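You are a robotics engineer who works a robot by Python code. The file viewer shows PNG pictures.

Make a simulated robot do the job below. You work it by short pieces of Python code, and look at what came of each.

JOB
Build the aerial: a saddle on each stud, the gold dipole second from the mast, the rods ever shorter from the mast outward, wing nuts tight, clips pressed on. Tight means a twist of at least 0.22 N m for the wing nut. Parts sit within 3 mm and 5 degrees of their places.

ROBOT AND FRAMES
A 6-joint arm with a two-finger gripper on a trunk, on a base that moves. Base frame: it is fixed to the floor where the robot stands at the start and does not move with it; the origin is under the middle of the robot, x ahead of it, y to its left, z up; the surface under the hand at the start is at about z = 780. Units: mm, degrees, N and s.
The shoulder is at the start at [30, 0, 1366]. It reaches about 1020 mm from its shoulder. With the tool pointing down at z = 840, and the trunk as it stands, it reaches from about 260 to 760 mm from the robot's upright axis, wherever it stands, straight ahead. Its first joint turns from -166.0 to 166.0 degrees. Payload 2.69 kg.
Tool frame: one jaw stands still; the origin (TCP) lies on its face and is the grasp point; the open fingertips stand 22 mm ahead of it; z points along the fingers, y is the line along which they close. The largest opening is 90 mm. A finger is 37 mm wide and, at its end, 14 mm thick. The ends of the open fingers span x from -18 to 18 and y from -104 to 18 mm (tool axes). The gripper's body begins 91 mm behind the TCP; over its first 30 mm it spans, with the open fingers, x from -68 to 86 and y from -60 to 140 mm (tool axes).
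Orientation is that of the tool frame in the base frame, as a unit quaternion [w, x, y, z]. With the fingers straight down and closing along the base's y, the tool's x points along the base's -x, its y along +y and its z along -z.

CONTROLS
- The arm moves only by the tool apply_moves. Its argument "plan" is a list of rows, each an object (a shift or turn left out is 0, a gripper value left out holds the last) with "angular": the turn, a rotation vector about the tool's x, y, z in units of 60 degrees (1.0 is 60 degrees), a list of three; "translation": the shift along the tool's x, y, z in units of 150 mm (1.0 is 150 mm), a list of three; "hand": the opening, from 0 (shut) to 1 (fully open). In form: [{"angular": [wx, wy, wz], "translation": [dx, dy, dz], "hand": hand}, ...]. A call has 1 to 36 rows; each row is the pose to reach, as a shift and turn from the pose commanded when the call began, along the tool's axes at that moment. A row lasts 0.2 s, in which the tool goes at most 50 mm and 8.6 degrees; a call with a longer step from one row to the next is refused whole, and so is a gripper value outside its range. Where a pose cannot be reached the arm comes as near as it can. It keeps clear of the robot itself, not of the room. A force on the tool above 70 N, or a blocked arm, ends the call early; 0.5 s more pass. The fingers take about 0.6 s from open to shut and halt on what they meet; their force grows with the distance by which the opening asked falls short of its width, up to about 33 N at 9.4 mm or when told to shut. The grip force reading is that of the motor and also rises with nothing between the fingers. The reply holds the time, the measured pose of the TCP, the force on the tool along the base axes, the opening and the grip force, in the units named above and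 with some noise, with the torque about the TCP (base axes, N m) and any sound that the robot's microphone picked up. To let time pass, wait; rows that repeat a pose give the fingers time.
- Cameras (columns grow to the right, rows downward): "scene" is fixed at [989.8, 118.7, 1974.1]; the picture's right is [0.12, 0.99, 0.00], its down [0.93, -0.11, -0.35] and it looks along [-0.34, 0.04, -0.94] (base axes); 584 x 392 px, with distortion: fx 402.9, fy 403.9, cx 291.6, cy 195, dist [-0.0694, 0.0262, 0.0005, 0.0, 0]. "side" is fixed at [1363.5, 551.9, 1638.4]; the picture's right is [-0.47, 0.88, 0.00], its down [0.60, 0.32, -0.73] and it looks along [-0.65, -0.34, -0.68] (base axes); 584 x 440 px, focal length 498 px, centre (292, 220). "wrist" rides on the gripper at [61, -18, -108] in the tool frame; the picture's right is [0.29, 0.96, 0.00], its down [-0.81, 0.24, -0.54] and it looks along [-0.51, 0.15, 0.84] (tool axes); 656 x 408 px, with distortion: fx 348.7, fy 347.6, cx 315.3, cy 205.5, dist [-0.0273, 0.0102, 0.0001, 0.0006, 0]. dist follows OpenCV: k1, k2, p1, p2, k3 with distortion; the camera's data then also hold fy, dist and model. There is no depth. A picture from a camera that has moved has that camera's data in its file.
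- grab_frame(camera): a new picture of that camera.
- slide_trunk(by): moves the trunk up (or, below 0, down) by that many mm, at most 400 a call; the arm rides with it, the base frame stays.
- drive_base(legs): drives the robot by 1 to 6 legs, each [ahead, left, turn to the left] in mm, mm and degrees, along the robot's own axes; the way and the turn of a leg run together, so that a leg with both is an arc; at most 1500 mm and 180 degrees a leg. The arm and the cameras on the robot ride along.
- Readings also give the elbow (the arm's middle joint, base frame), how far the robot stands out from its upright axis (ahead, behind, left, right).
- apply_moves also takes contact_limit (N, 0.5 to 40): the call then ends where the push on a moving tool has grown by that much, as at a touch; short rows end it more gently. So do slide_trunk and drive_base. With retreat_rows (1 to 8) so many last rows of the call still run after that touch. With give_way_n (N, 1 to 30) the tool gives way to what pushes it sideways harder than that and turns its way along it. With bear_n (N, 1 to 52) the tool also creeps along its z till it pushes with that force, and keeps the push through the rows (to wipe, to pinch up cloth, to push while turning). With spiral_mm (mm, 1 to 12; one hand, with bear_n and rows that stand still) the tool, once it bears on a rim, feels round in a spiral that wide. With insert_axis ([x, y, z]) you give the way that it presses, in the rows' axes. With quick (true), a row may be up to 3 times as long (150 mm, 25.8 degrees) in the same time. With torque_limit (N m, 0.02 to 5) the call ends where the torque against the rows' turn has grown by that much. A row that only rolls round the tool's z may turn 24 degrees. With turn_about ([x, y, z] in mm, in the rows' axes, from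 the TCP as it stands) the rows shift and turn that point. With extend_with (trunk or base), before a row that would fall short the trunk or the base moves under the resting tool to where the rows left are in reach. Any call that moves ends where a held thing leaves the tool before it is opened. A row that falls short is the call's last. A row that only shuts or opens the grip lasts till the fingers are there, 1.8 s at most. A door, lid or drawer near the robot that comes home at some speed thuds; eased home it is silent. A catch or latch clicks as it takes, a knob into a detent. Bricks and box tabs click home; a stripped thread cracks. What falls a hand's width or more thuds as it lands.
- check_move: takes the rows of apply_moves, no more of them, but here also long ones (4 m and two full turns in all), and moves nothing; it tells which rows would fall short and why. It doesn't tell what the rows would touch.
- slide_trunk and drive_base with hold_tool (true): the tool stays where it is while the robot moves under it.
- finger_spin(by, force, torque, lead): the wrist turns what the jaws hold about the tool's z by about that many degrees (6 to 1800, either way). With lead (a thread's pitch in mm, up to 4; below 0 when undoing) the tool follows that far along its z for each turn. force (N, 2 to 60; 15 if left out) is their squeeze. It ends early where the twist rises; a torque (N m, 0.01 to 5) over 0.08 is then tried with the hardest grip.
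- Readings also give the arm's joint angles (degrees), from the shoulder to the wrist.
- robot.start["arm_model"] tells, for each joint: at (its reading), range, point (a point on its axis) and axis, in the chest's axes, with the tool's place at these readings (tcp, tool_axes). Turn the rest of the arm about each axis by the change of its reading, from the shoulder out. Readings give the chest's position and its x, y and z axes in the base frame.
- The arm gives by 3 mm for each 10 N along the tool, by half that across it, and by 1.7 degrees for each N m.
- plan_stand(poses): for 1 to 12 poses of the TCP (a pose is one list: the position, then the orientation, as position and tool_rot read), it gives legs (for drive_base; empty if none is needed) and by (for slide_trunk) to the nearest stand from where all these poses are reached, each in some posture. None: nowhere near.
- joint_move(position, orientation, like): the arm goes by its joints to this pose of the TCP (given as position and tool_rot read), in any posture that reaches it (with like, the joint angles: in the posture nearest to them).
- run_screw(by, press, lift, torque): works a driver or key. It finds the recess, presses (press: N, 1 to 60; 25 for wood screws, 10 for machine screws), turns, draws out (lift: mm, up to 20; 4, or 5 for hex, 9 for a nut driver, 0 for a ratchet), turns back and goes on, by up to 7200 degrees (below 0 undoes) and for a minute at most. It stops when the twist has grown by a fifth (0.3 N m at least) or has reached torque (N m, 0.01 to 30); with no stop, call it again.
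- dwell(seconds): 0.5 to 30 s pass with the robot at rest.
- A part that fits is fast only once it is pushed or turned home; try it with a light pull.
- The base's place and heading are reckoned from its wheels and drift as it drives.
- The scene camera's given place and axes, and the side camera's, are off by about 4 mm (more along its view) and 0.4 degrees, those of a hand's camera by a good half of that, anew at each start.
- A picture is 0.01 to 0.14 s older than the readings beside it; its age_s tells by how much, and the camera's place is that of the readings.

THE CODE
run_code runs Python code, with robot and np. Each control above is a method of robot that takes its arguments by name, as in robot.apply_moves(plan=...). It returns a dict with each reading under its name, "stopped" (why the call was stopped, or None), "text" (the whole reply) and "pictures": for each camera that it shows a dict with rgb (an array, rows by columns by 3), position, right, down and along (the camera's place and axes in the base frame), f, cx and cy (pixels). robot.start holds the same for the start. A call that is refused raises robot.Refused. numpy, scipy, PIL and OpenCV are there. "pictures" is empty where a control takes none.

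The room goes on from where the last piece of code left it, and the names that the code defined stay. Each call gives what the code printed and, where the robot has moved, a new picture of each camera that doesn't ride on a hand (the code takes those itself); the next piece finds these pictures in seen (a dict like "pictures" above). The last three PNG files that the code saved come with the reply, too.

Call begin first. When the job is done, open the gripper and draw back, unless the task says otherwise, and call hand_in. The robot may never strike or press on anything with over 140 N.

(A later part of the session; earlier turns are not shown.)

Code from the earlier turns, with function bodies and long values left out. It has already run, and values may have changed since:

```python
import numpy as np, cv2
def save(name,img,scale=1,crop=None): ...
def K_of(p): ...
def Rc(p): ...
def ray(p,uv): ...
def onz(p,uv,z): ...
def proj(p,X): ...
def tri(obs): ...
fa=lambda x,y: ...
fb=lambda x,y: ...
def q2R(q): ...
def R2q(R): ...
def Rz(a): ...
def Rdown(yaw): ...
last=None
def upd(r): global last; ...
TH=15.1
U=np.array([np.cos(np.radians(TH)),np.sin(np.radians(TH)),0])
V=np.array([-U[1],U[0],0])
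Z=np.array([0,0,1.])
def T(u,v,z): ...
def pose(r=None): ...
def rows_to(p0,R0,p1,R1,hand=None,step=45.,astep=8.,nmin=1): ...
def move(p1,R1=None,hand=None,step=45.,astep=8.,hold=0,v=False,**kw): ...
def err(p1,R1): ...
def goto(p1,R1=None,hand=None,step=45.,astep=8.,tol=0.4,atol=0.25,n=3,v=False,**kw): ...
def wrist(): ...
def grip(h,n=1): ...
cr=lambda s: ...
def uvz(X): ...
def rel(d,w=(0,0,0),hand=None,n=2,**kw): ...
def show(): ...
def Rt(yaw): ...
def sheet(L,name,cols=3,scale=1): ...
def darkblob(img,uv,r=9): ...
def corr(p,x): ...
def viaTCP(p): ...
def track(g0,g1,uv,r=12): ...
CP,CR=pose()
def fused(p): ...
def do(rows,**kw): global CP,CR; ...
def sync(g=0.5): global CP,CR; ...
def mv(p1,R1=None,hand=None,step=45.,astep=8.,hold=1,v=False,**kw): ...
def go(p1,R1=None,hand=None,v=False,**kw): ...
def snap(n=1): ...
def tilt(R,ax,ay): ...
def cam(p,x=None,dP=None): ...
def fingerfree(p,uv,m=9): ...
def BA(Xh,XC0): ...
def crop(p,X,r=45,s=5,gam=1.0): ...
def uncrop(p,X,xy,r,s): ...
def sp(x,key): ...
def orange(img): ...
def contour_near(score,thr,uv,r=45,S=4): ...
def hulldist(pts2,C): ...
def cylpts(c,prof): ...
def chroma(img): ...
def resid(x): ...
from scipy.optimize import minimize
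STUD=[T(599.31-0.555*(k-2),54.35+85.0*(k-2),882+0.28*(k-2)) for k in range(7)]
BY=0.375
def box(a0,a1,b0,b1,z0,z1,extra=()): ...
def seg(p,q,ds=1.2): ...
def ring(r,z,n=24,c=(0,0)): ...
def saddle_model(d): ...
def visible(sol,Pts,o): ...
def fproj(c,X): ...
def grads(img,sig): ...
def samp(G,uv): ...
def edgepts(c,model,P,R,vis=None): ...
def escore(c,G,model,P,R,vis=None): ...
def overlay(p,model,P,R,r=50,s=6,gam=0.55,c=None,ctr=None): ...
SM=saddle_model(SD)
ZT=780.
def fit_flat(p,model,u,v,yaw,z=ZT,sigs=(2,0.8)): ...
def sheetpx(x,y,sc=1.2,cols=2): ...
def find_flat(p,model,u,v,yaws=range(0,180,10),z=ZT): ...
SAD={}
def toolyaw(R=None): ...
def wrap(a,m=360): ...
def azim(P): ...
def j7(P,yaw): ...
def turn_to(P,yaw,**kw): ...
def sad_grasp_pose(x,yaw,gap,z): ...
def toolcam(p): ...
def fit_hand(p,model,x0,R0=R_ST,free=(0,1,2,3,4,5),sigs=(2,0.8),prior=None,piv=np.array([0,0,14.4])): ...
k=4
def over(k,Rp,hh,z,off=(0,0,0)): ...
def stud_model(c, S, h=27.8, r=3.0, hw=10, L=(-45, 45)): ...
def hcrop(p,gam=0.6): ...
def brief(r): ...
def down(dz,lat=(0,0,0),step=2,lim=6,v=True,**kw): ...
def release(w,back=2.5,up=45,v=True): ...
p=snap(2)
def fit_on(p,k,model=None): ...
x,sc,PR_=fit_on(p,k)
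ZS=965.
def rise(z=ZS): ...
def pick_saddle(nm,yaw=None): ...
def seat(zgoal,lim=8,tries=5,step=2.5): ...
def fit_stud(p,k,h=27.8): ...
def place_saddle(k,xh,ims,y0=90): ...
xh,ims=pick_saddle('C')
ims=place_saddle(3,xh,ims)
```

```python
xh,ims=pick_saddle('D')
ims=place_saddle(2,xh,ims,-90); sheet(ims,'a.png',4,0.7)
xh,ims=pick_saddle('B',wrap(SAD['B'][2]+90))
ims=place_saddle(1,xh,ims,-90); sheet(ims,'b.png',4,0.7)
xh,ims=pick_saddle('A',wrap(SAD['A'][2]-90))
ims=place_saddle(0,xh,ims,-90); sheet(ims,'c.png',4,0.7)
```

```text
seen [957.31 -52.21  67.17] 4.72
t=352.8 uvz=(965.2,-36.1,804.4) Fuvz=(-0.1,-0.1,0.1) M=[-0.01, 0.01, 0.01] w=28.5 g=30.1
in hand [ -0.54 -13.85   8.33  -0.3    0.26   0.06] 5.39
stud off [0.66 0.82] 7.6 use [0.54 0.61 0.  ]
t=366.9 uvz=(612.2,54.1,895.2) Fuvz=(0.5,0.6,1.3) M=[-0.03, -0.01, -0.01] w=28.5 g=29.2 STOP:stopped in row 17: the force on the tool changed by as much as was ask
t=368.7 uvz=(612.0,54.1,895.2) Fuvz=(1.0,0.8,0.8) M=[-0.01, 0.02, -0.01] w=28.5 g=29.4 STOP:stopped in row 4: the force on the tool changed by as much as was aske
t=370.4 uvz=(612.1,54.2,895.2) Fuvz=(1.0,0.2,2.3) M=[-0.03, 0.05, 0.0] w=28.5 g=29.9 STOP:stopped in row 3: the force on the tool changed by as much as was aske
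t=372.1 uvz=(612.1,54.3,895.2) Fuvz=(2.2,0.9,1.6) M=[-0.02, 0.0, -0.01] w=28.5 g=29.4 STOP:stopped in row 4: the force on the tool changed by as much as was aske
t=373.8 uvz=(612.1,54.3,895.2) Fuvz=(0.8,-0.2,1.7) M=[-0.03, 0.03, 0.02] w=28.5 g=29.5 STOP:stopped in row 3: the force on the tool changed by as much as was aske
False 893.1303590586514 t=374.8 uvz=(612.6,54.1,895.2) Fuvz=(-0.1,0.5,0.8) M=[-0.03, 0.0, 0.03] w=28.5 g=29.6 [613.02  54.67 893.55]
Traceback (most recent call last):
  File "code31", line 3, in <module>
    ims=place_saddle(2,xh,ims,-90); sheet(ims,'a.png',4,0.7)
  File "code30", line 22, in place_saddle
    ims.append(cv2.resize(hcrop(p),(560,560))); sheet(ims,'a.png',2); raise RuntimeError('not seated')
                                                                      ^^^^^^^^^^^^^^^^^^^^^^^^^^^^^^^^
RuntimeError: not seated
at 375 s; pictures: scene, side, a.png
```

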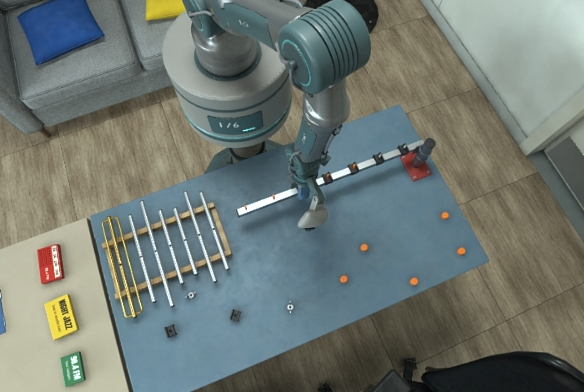

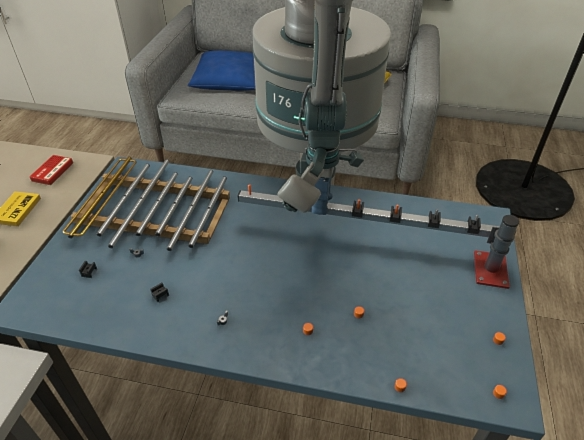

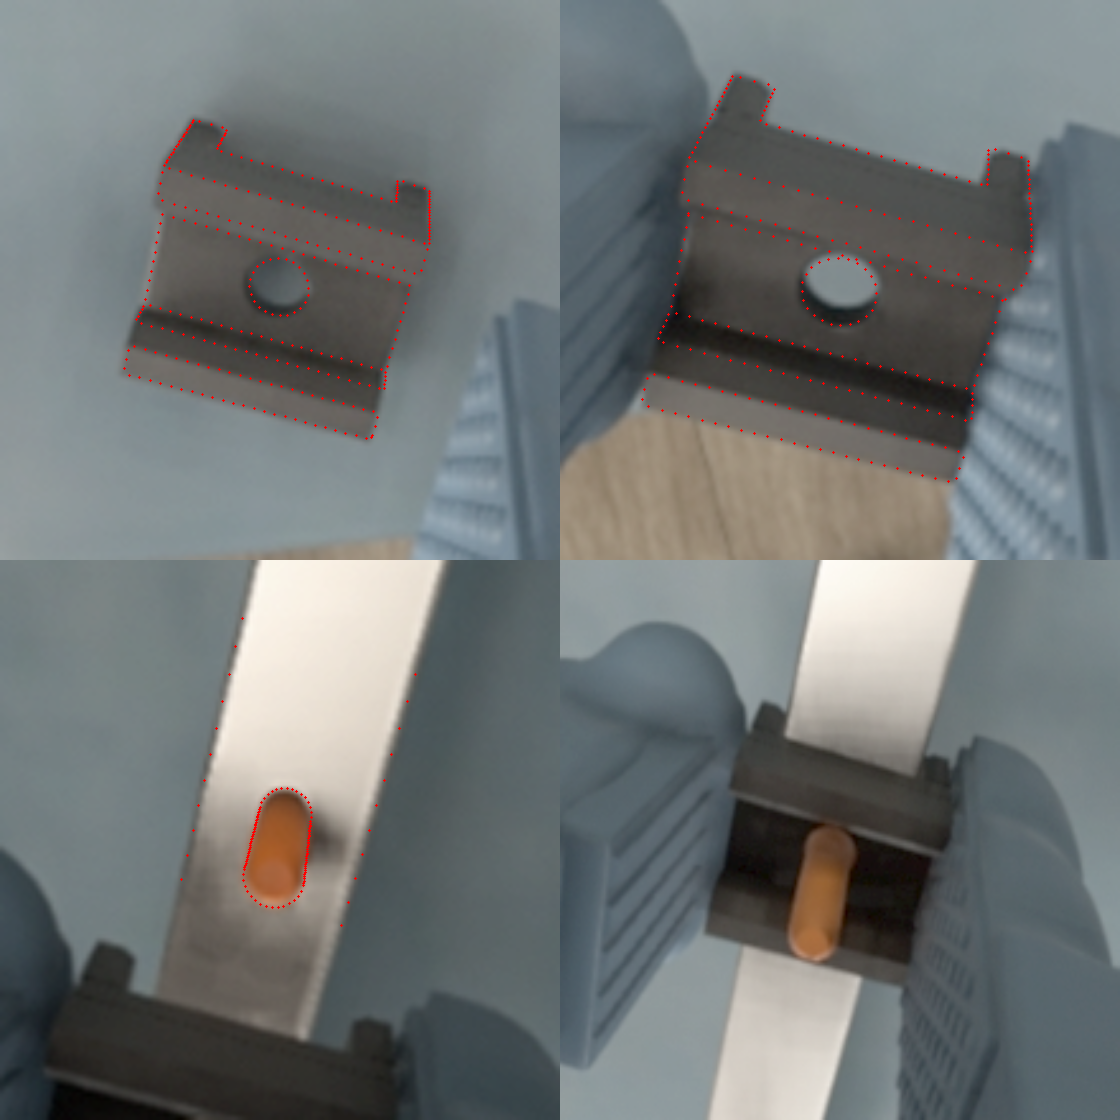

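```python
def fusedpose():
    p=wrist();p['tcp']=np.array(last['position'],float);p['q']=last['tool_rot']; return fused(p)
def seat(zgoal,lim=8,tries=4,step=2.5,tol=1.8):
    for i in range(tries):
        F=np.array(last.get('mean force',last['force'])); lat=np.clip(F*[1,1,0]*0.15,-0.8,0.8) if i else np.zeros(3)
        r=down(CP[2]-zgoal+3,lat,step=step,lim=lim)
        r=upd(robot.dwell(seconds=0.5))
        if fusedpose()[0][2]<zgoal+tol: return True
    return False
release(42,v=False)
p=snap(2); x,sc,PR_=fit_on(p,2); print('on boom',x,round(sc,2)); save('a.png',overlay(p,SM,*PR_,70,4))
xh,ims=pick_saddle('B',wrap(SAD['B'][2]+90))
ims=place_saddle(1,xh,ims,-90); sheet(ims,'b.png',4,0.7)
xh,ims=pick_saddle('A',wrap(SAD['A'][2]-90))
ims=place_saddle(0,xh,ims,-90); sheet(ims,'c.png',4,0.7)
```

```text
on boom [-0.55 -0.68 -1.34 -0.14] 6.16
seen [ 858.98 -246.22  143.8 ] 3.91
Traceback (most recent call last):
  File "code32", line 13, in <module>
    xh,ims=pick_saddle('B',wrap(SAD['B'][2]+90))
           ~~~~~~~~~~~^^^^^^^^^^^^^^^^^^^^^^^^^^
  File "code29", line 15, in pick_saddle
    save('a.png',p['rgb'],2); raise RuntimeError('saddle not as expected')
                              ^^^^^^^^^^^^^^^^^^^^^^^^^^^^^^^^^^^^^^^^^^^^
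RuntimeError: saddle not as expected
at 386 s; pictures: scene, side, a.png
```

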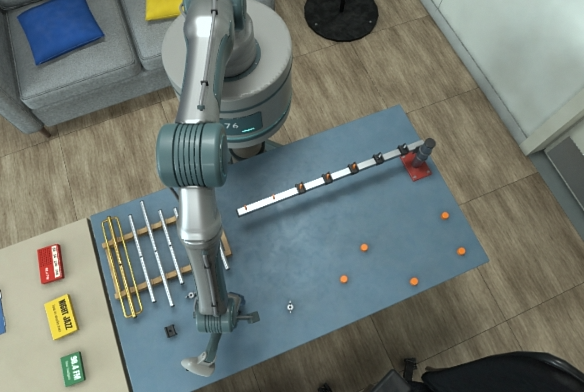

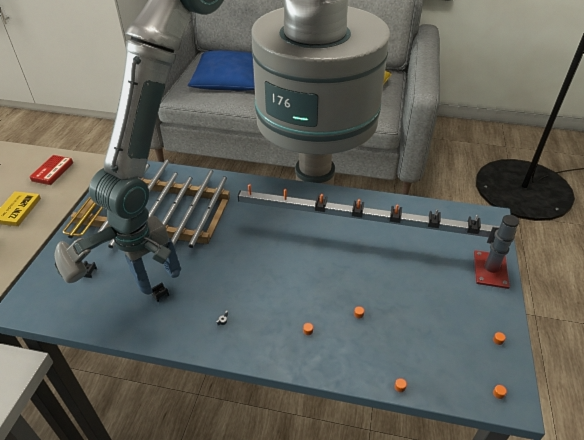

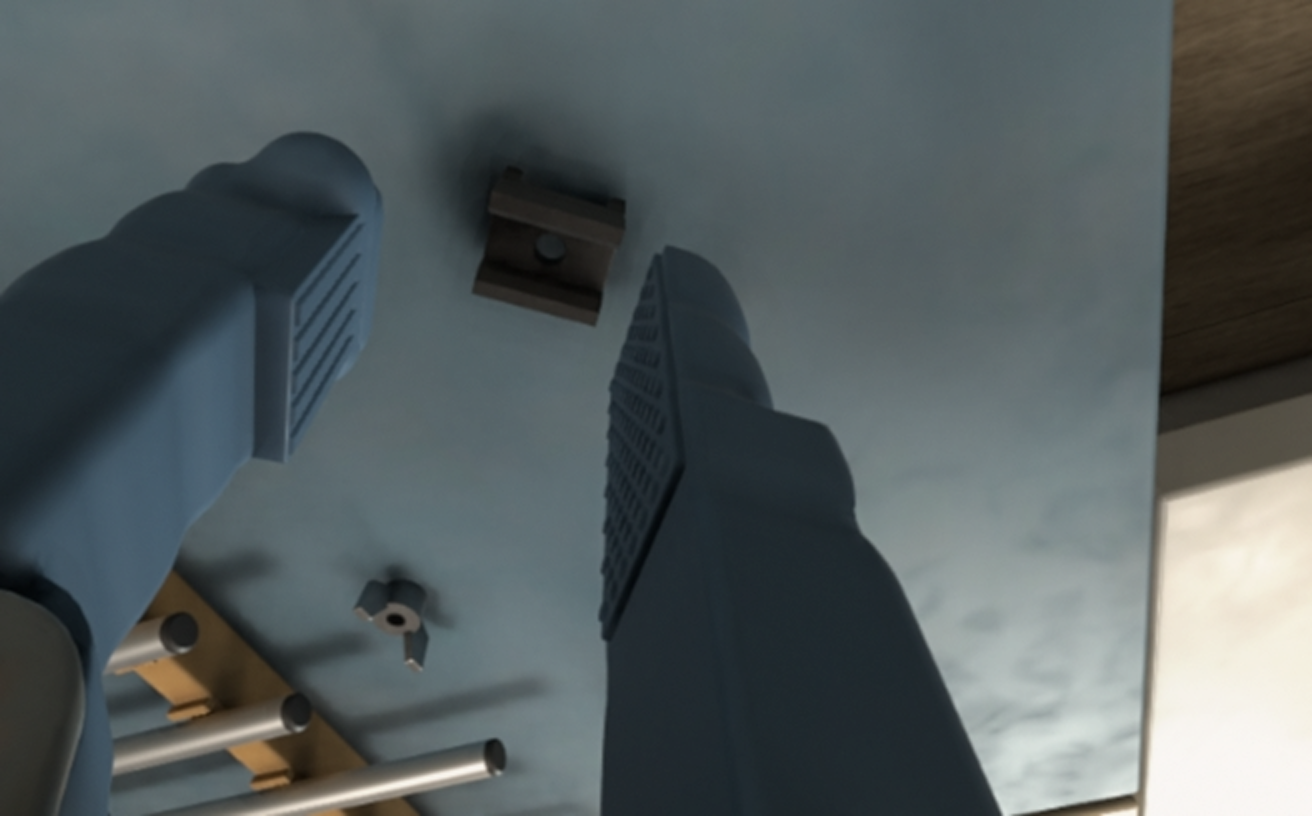

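```python
def pick_saddle(nm,yaw,there=False):
    x=SAD[nm]
    if not there:
        rise(); turn_to(sad_grasp_pose(x,yaw,6,ZS),yaw,hand=46/90)
    go(sad_grasp_pose(x,yaw,4,845)); p=snap(2)
    x2,sc=fit_flat(p,SM,*x); print('seen',x2,round(sc,2)); ims=[overlay(p,SM,T(x2[0],x2[1],ZT),Rz(TH+x2[2]),70,4)]
    if sc<3.4 or np.linalg.norm(x2[:2]-x[:2])>4:
        save('a.png',p['rgb'],2); raise RuntimeError('saddle not as expected')
    yaw+=x2[2]-x[2]; SAD[nm]=x2
    go(sad_grasp_pose(x2,yaw,3.5,828),Rt(yaw),step=20)
    r=mv(sad_grasp_pose(x2,yaw,3.5,803),step=5,contact_limit=5)
    if r['stopped'] and CP[2]>805: raise RuntimeError('touched')
    mv(sad_grasp_pose(x2,yaw,1.5,802.8))
    grip(33/90); r=grip(20/90); print(brief(r))
    if not 26<r['width']<30.5: raise RuntimeError('bad grip')
    go(CP+Z*40,step=15)
    ph=snap(3); xh,sc,(Ph,Rh)=fit_hand(ph,SM,[0,-14,8,0,0,0]); print('in hand',xh,round(sc,2))
    ims.append(overlay(ph,SM,Ph,Rh,70,4,c=toolcam(ph)))
    if sc<3.4 or np.abs(xh[3:]).max()>3: sheet(ims,'a.png',2); raise RuntimeError('crooked')
    return xh,ims
xh,ims=pick_saddle('B',wrap(SAD['B'][2]+90),True)
ims=place_saddle(1,xh,ims,-90); sheet(ims,'b.png',4,0.7)
xh,ims=pick_saddle('A',wrap(SAD['A'][2]-90))
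ims=place_saddle(0,xh,ims,-90); sheet(ims,'c.png',4,0.7)
```

```text
seen [ 859.44 -245.85  143.58] 3.9
t=390.8 uvz=(874.4,-254.3,804.5) Fuvz=(-0.2,0.3,-0.1) M=[-0.02, -0.01, 0.03] w=28.5 g=26.6
in hand [ -7.   -13.85  13.66   0.8  -23.26   0.44] 5.35
Traceback (most recent call last):
  File "code33", line 22, in <module>
    xh,ims=pick_saddle('B',wrap(SAD['B'][2]+90),True)
           ~~~~~~~~~~~^^^^^^^^^^^^^^^^^^^^^^^^^^^^^^^
  File "code33", line 20, in pick_saddle
    if sc<3.4 or np.abs(xh[3:]).max()>3: sheet(ims,'a.png',2); raise RuntimeError('crooked')
                                                               ^^^^^^^^^^^^^^^^^^^^^^^^^^^^^
RuntimeError: crooked
at 393 s; pictures: scene, side, a.png
```

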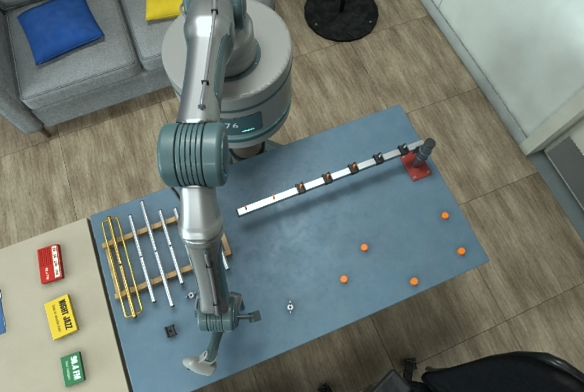

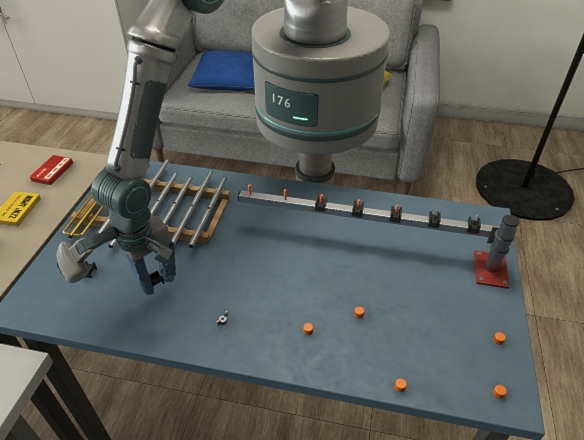

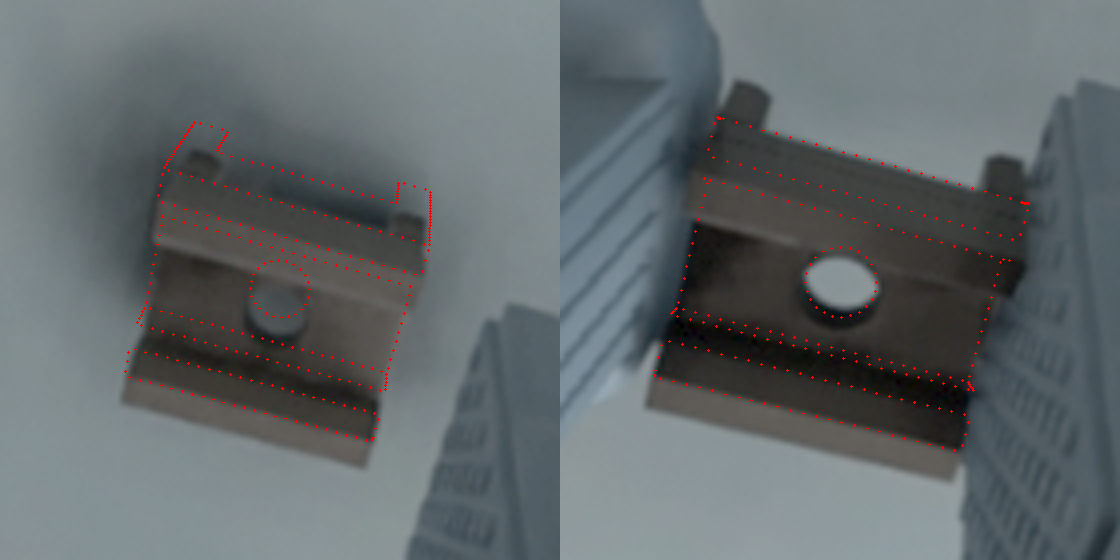

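```python
def fit_hand_ms(ph):
    res=[fit_hand(ph,SM,[dx,-14,8,0,0,0],free=(0,1,5)) for dx in(-5,-2.5,0,2.5,5)]
    b=max(res,key=lambda t:t[1]); return fit_hand(ph,SM,b[0],sigs=(0.8,))
def fit_flat_ms(p,model,x,z=ZT):
    res=[fit_flat(p,model,x[0]+a,x[1]+b,x[2],z,sigs=(1.2,0.8)) for a in(-2,0,2) for b in(-2,0,2)]
    return max(res,key=lambda t:t[1])
ph=snap(3); xh,sc,(Ph,Rh)=fit_hand_ms(ph); print(xh,sc)
ims=[overlay(ph,SM,Ph,Rh,70,4,c=toolcam(ph))]
save('a.png',ims[0])
```

```text
[ -5.55 -13.84   8.35   0.17  -0.46   0.51] 5.896919284780264
at 393 s; pictures: scene, side, a.png
```

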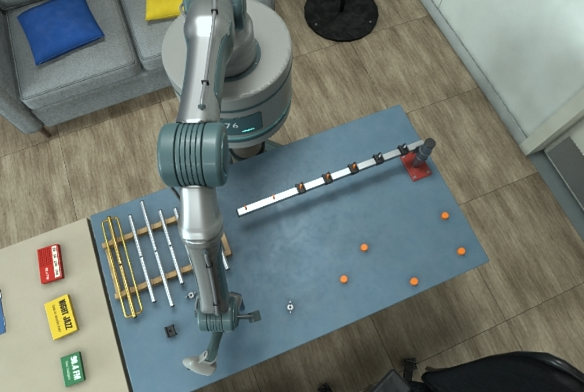

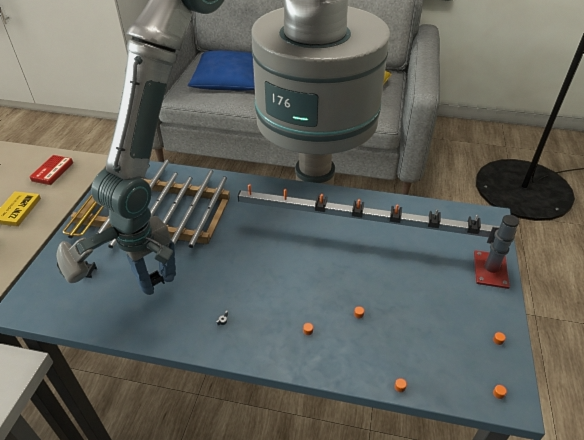

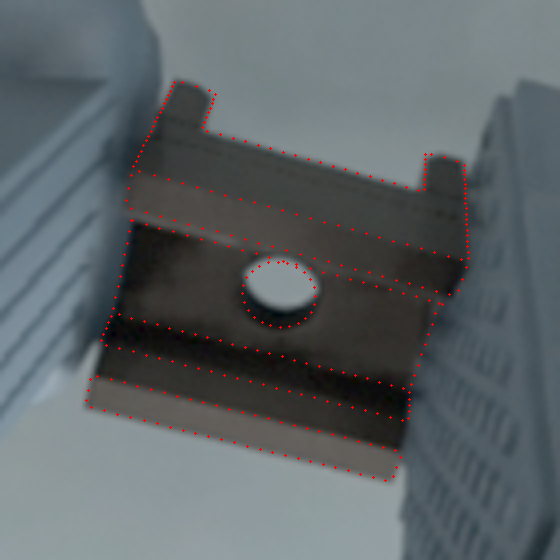

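```python
ims=place_saddle(1,xh,ims,-90); sheet(ims,'b.png',3,0.7)
def pick_saddle(nm,yaw,there=False):
    x=SAD[nm]
    if not there:
        rise(); turn_to(sad_grasp_pose(x,yaw,6,ZS),yaw,hand=46/90)
    go(sad_grasp_pose(x,yaw,4,845)); p=snap(2)
    x2,sc=fit_flat_ms(p,SM,x); print('seen',x2,round(sc,2)); ims=[overlay(p,SM,T(x2[0],x2[1],ZT),Rz(TH+x2[2]),70,4)]
    if sc<4 or np.linalg.norm(x2[:2]-x[:2])>5:
        save('a.png',p['rgb'],2); raise RuntimeError('saddle not as expected')
    yaw+=x2[2]-x[2]; SAD[nm]=x2
    go(sad_grasp_pose(x2,yaw,3.5,828),Rt(yaw),step=20)
    r=mv(sad_grasp_pose(x2,yaw,3.5,803),step=5,contact_limit=5)
    if r['stopped'] and CP[2]>805: raise RuntimeError('touched')
    mv(sad_grasp_pose(x2,yaw,1.5,802.8))
    grip(33/90); r=grip(20/90); print(brief(r))
    if not 26<r['width']<30.5: raise RuntimeError('bad grip')
    go(CP+Z*40,step=15)
    ph=snap(3); xh,sc,(Ph,Rh)=fit_hand_ms(ph); print('in hand',xh,round(sc,2))
    ims.append(overlay(ph,SM,Ph,Rh,70,4,c=toolcam(ph)))
    if sc<4 or np.abs(xh[3:]).max()>3: sheet(ims,'a.png',2); raise RuntimeError('crooked')
    return xh,ims
xh,ims=pick_saddle('A',wrap(SAD['A'][2]-90))
ims=place_saddle(0,xh,ims,-90); sheet(ims,'c.png',4,0.7)
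```

```text
stud off [0.53 0.94] 7.56 use [0.46 0.9  0.  ]
t=405.4 uvz=(614.3,-24.6,893.7) Fuvz=(1.1,-3.4,0.5) M=[-0.06, 0.0, 0.04] w=28.5 g=26.1 STOP:stopped in row 17: the force on the tool changed by as much as was ask
True 892.8743618123782 t=406.4 uvz=(614.3,-24.6,893.7) Fuvz=(0.2,-2.6,0.9) M=[-0.04, 0.0, 0.02] w=28.5 g=26.7 [613.55 -23.71 893.6 ]
on boom [ 0.23  1.12 -2.31  0.64] 6.07
seen [ 832.45 -432.4     1.78] 5.67
t=422.2 uvz=(849.4,-432.8,801.8) Fuvz=(1.1,0.2,2.5) M=[-0.02, -0.03, -0.02] w=28.4 g=29.9
in hand [ -0.13 -13.78   6.37   0.33  -0.36   0.3 ] 5.88
stud off [-0.24  0.47] 7.91 use [0.27 1.08 0.  ]
t=437.5 uvz=(615.3,-115.5,891.2) Fuvz=(1.4,0.5,1.4) M=[-0.04, 0.02, 0.05] w=28.4 g=29.6 STOP:stopped in row 18: the force on the tool changed by as much as was ask
True 890.6051478030411 t=438.5 uvz=(615.1,-115.4,891.2) Fuvz=(-0.1,0.0,0.3) M=[0.05, -0.01, -0.02] w=28.4 g=29.8 [ 615.23 -114.62  891.26]
on boom [-0.49 -0.7  -0.56  0.13] 5.79
at 443 s; pictures: scene, side, b.png, c.png
```

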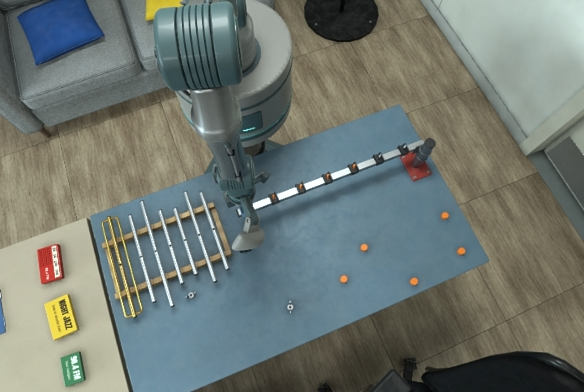

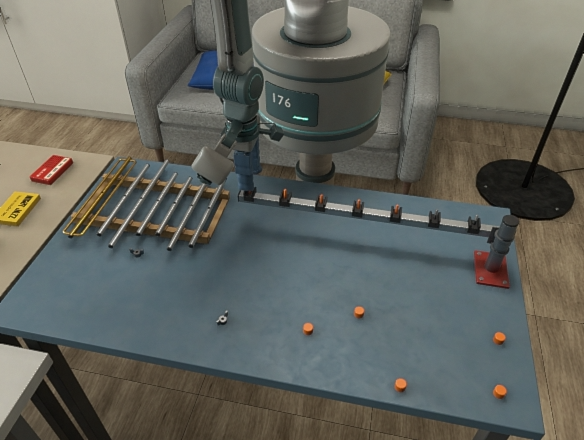

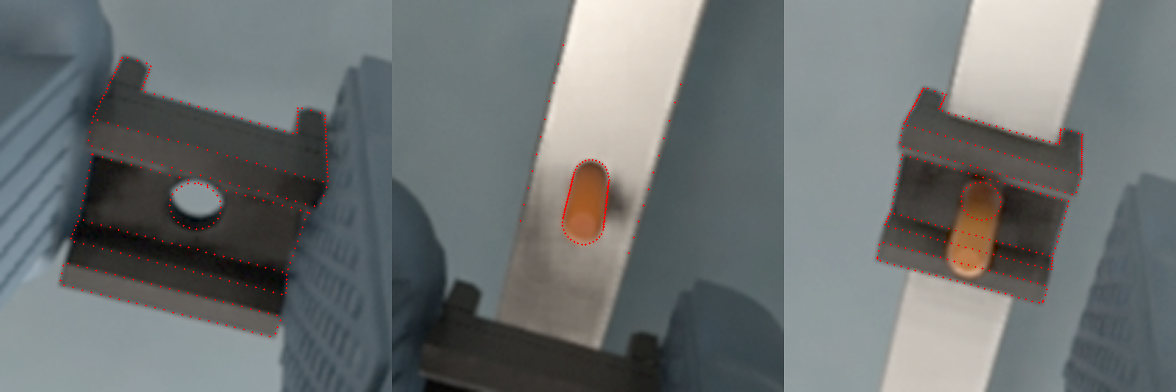

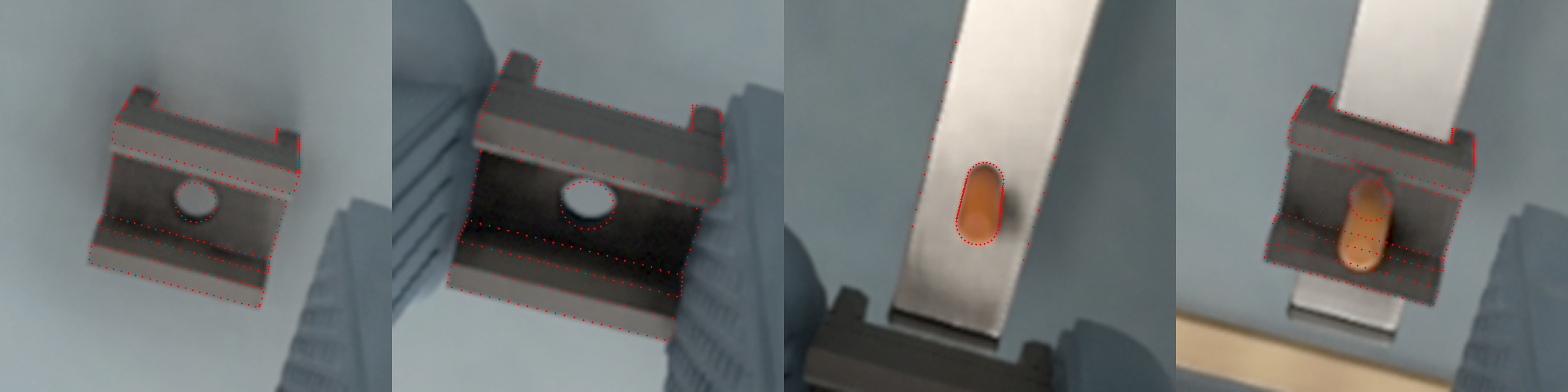

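```python
rise(980)
turn_to(T(603,-490,980),0,hand=0.8)
dv=[]
for (u,v,z,yaw) in [(603,-485,870,0),(700,-485,880,0),(510,-485,880,0),(640,-520,880,-90),(720,-540,880,-90),(560,-510,880,90)]:
    go(T(u,v,z+15),Rt(yaw)); go(T(u,v,z)); dv.append(snap(2))
sheet(dv,'a.png',2,1.2)
```

```text
Traceback (most recent call last):
  File "code36", line 6, in <module>
    go(T(u,v,z+15),Rt(yaw)); go(T(u,v,z)); dv.append(snap(2))
    ~~^^^^^^^^^^^^^^^^^^^^^
  File "code11", line 45, in go
    if np.linalg.norm(CP-p1)>10: raise RuntimeError('far off '+brief(r))
                                 ^^^^^^^^^^^^^^^^^^^^^^^^^^^^^^^^^^^^^^^
RuntimeError: far off t=469.1 uvz=(589.5,-516.6,894.5) Fuvz=(-0.7,-0.1,0.1) M=[0.02, 0.0, 0.06] w=72.2 g=0.1 | out of reach, approached as far as the arm can: row 19 (row 19: joint 6 at its end (1 is at the shoulder); short by 3.0 mm and 5.0 degrees)
at 469 s; pictures: scene, side
```

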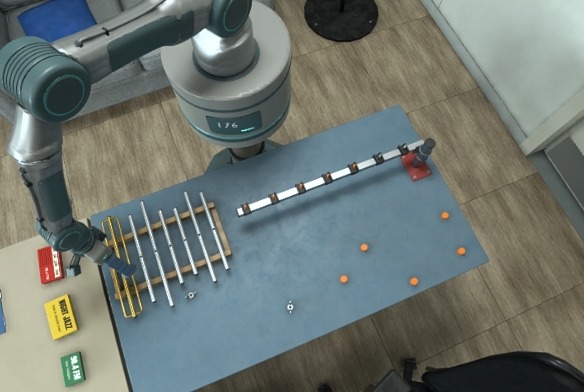

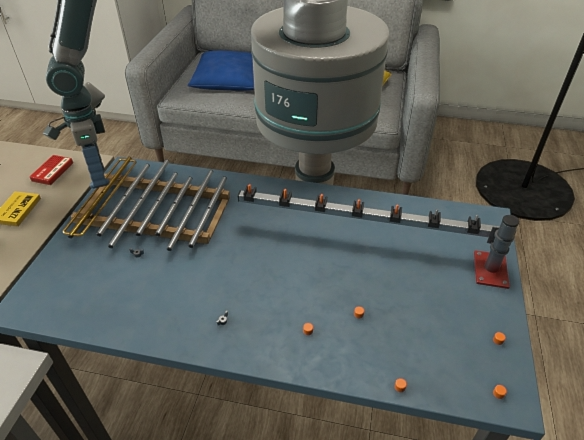

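```python
print(last['joint angles'],toolyaw()); sync(1.0)
turn_to(T(600,-500,920),-90); print(last['joint angles'])
turn_to(T(600,-500,920),0); print(last['joint angles'])
sheet(dv,'a.png',2,1.2)
```

```text
[42.5, 64.6, 0.0, 90.3, 4.5, 24.9, 172.0] 125.74637725554993
[40.0, 61.0, 0.0, 93.3, -0.5, 25.6, 34.6]
[40.0, 60.9, 0.0, 93.6, -0.2, 25.1, -55.8]
at 476 s; pictures: scene, side, a.png
```

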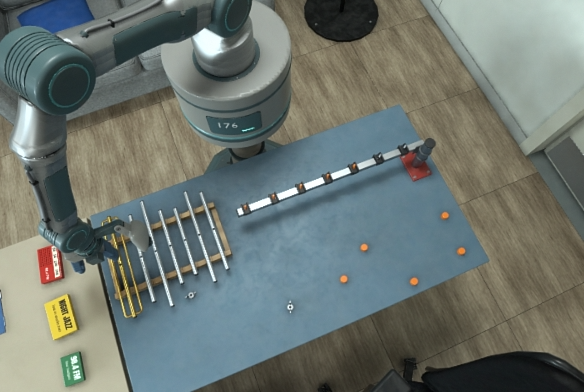

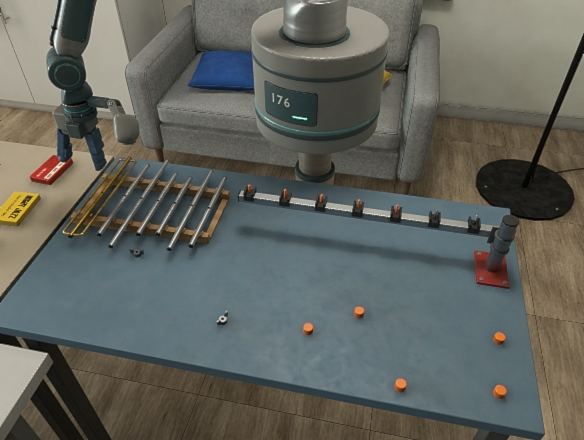

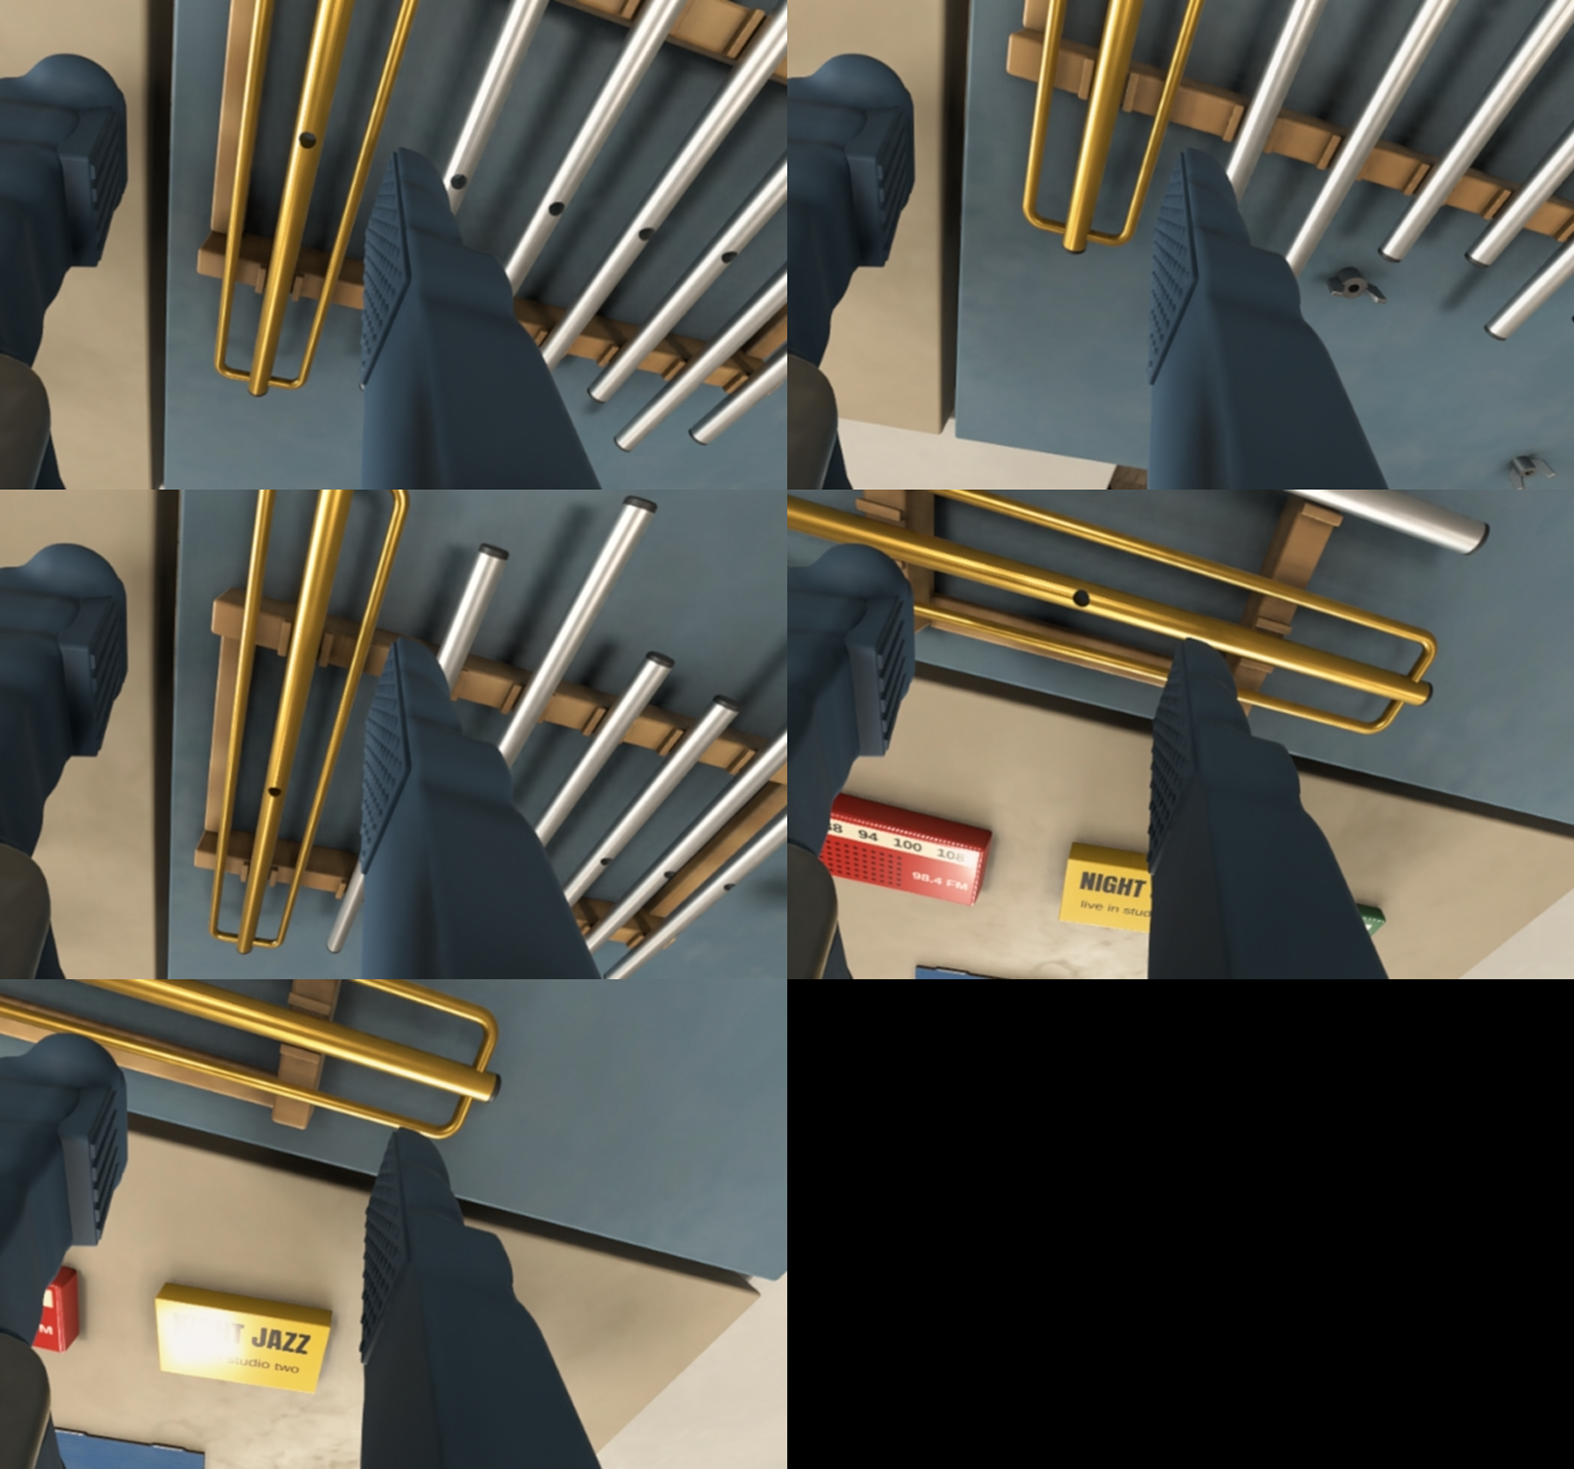

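```python
def linefit(pts):
    """line along u (roughly): find v,z at u=603"""
    A=[];b=[]
    for xy in pts:
        i,uv=sheetpx(*xy); o,d=ray(cam(dv[i]),uv); o=uvz(o);d=uvz(d)
        n=np.array([d[2],-d[1]]);n/=np.linalg.norm(n); A.append(n);b.append(n@o[1:])
    x=np.linalg.lstsq(np.array(A),np.array(b),rcond=None)[0]; return x,np.array(A)@x-b
print('left',linefit([(254,70),(237,210),(1044,110),(251,650),(1060,644),(200,1073)]))
print('right',linefit([(392,66),(350,210),(1166,100),(362,660),(1120,544),(420,998)]))
print('mid',linefit([(322,66),(293,210),(1104,110),(304,650),(1000,570),(300,1034)]))
print('rack side bar',linefit([(235,70),(222,190),(222,740),(1000,617),(1100,650),(150,1048)]))
for nm,a,b in [('rail corner',(1008,62),(275,1124))]:
    o=[(cam(dv[sheetpx(*q)[0]]),sheetpx(*q)[1]) for q in(a,b)]; X,res=tri(o); print(nm,uvz(X),res)
def cyl_edges(o,b,z,r,a0,a1,ds=3):
    d=o[1:]-[b,z]; L=np.linalg.norm(d); d/=L; n=np.array([-d[1],d[0]]); c=r/L; s=np.sqrt(1-c*c)
    return np.vstack([seg((a0,*([b,z]+r*(c*d+t*s*n))),(a1,*([b,z]+r*(c*d+t*s*n))),ds) for t in(1,-1)])
def hole_ring(rh,R,n=20):
    a=np.linspace(0,2*np.pi,n,endpoint=False); x=rh*np.cos(a);y=rh*np.sin(a); return np.c_[x,y,0*a+R,-np.sin(a),np.cos(a),0*a]
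ims=[]
for p in (dv[0],dv[3]):
    c=cam(p);P=T(603.3,-513.2,811.3);R=Rz(TH+BY);o=R.T@(c['position']-P)
    m=([],np.vstack([cyl_edges(o,0,0,6,-50,50),cyl_edges(o,23,0,2.5,-50,50),cyl_edges(o,-23,0,2.5,-50,50),hole_ring(3.3,6)]))
    ims.append(overlay(p,m,P,R,100,4,0.8,ctr=P))
sheet(ims,'a.png',2)
```

```text
left (array([-535.19,  818.12]), array([-0.47,  0.06,  0.9 ,  0.63,  1.64, -2.74]))
right (array([-488.85,  819.45]), array([-0.16, -0.09, -0.01,  0.49,  0.23, -0.46]))
mid (array([-512.8 ,  812.88]), array([-0.28,  0.28,  1.18, -0.53,  0.74, -1.37]))
rack side bar (array([-561.22,  740.15]), array([-1.36, -1.33,  0.01,  1.2 , -2.06,  3.54]))
rail corner [ 681.19 -546.55  828.44] [0.36 0.36]
at 476 s; pictures: a.png
```

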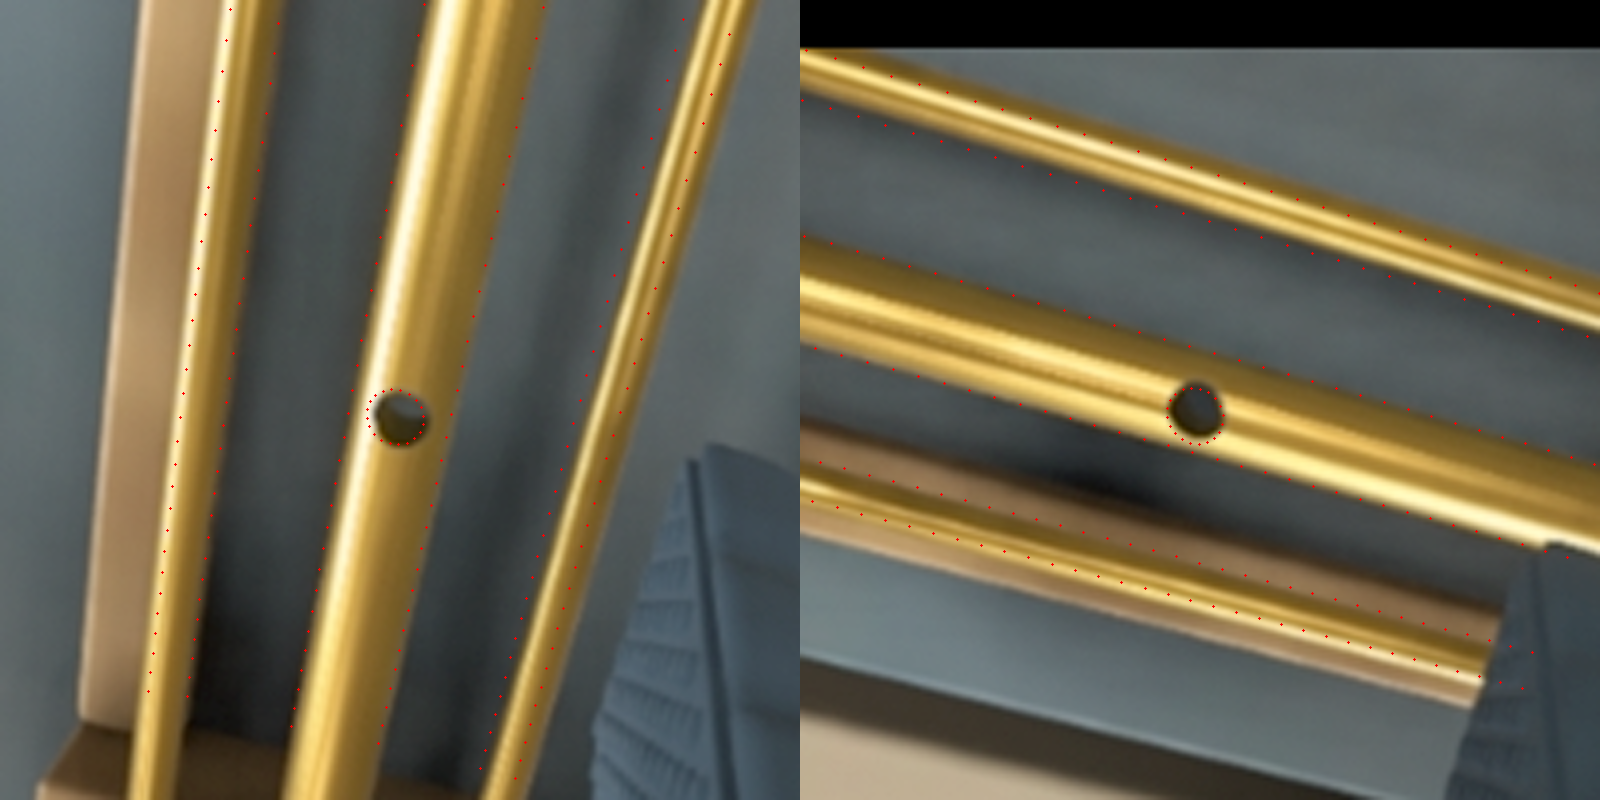

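```python
R0_=Rz(TH+BY);Pd=T(603.3,-513.0,811.3)
def fitcyl(b,z,r,vs,rng):
    cs=[cam(p) for p in vs];Gs=[grads(p['rgb'],0.8) for p in vs]
    def f(x): return -sum(escore(c,G,([],cyl_edges(R0_.T@(c['position']-Pd),x[0],x[1],x[2],*a)),Pd,R0_) for c,G,a in zip(cs,Gs,rng))
    best=None
    for dz in(-3,0,3,6):
        x=np.array([b,z+dz,r]);o=minimize(f,x,method='Nelder-Mead',options=dict(initial_simplex=np.vstack([x,x+np.diag([.7,1.5,.3])])))
        if best is None or o.fun<best.fun: best=o
    return best.x,best.fun
vs=[dv[0],dv[3],dv[4],dv[1],dv[2]];rng=[(-40,50),(-60,30),(20,130),(100,140),(-130,-90)]
for b,r in[(0,6),(24,3),(-24,3)]: print(fitcyl(b,0,r,vs,rng))
sheet([crop(dv[1],T(690,-525,800),70,5,0.7),crop(dv[4],T(690,-525,800),70,5,0.7),crop(dv[2],T(520,-525,800),70,5,0.7),crop(dv[3],T(520,-525,800),70,5,0.7)],'a.png',2)
```

```text
(array([0.39, 1.69, 5.6 ]), np.float64(-36.85065719513237))
(array([23.41,  1.01,  1.74]), np.float64(-35.12155814250767))
(array([-24.35,  -0.47,   2.78]), np.float64(-34.63329653324258))
at 476 s; pictures: a.png
```

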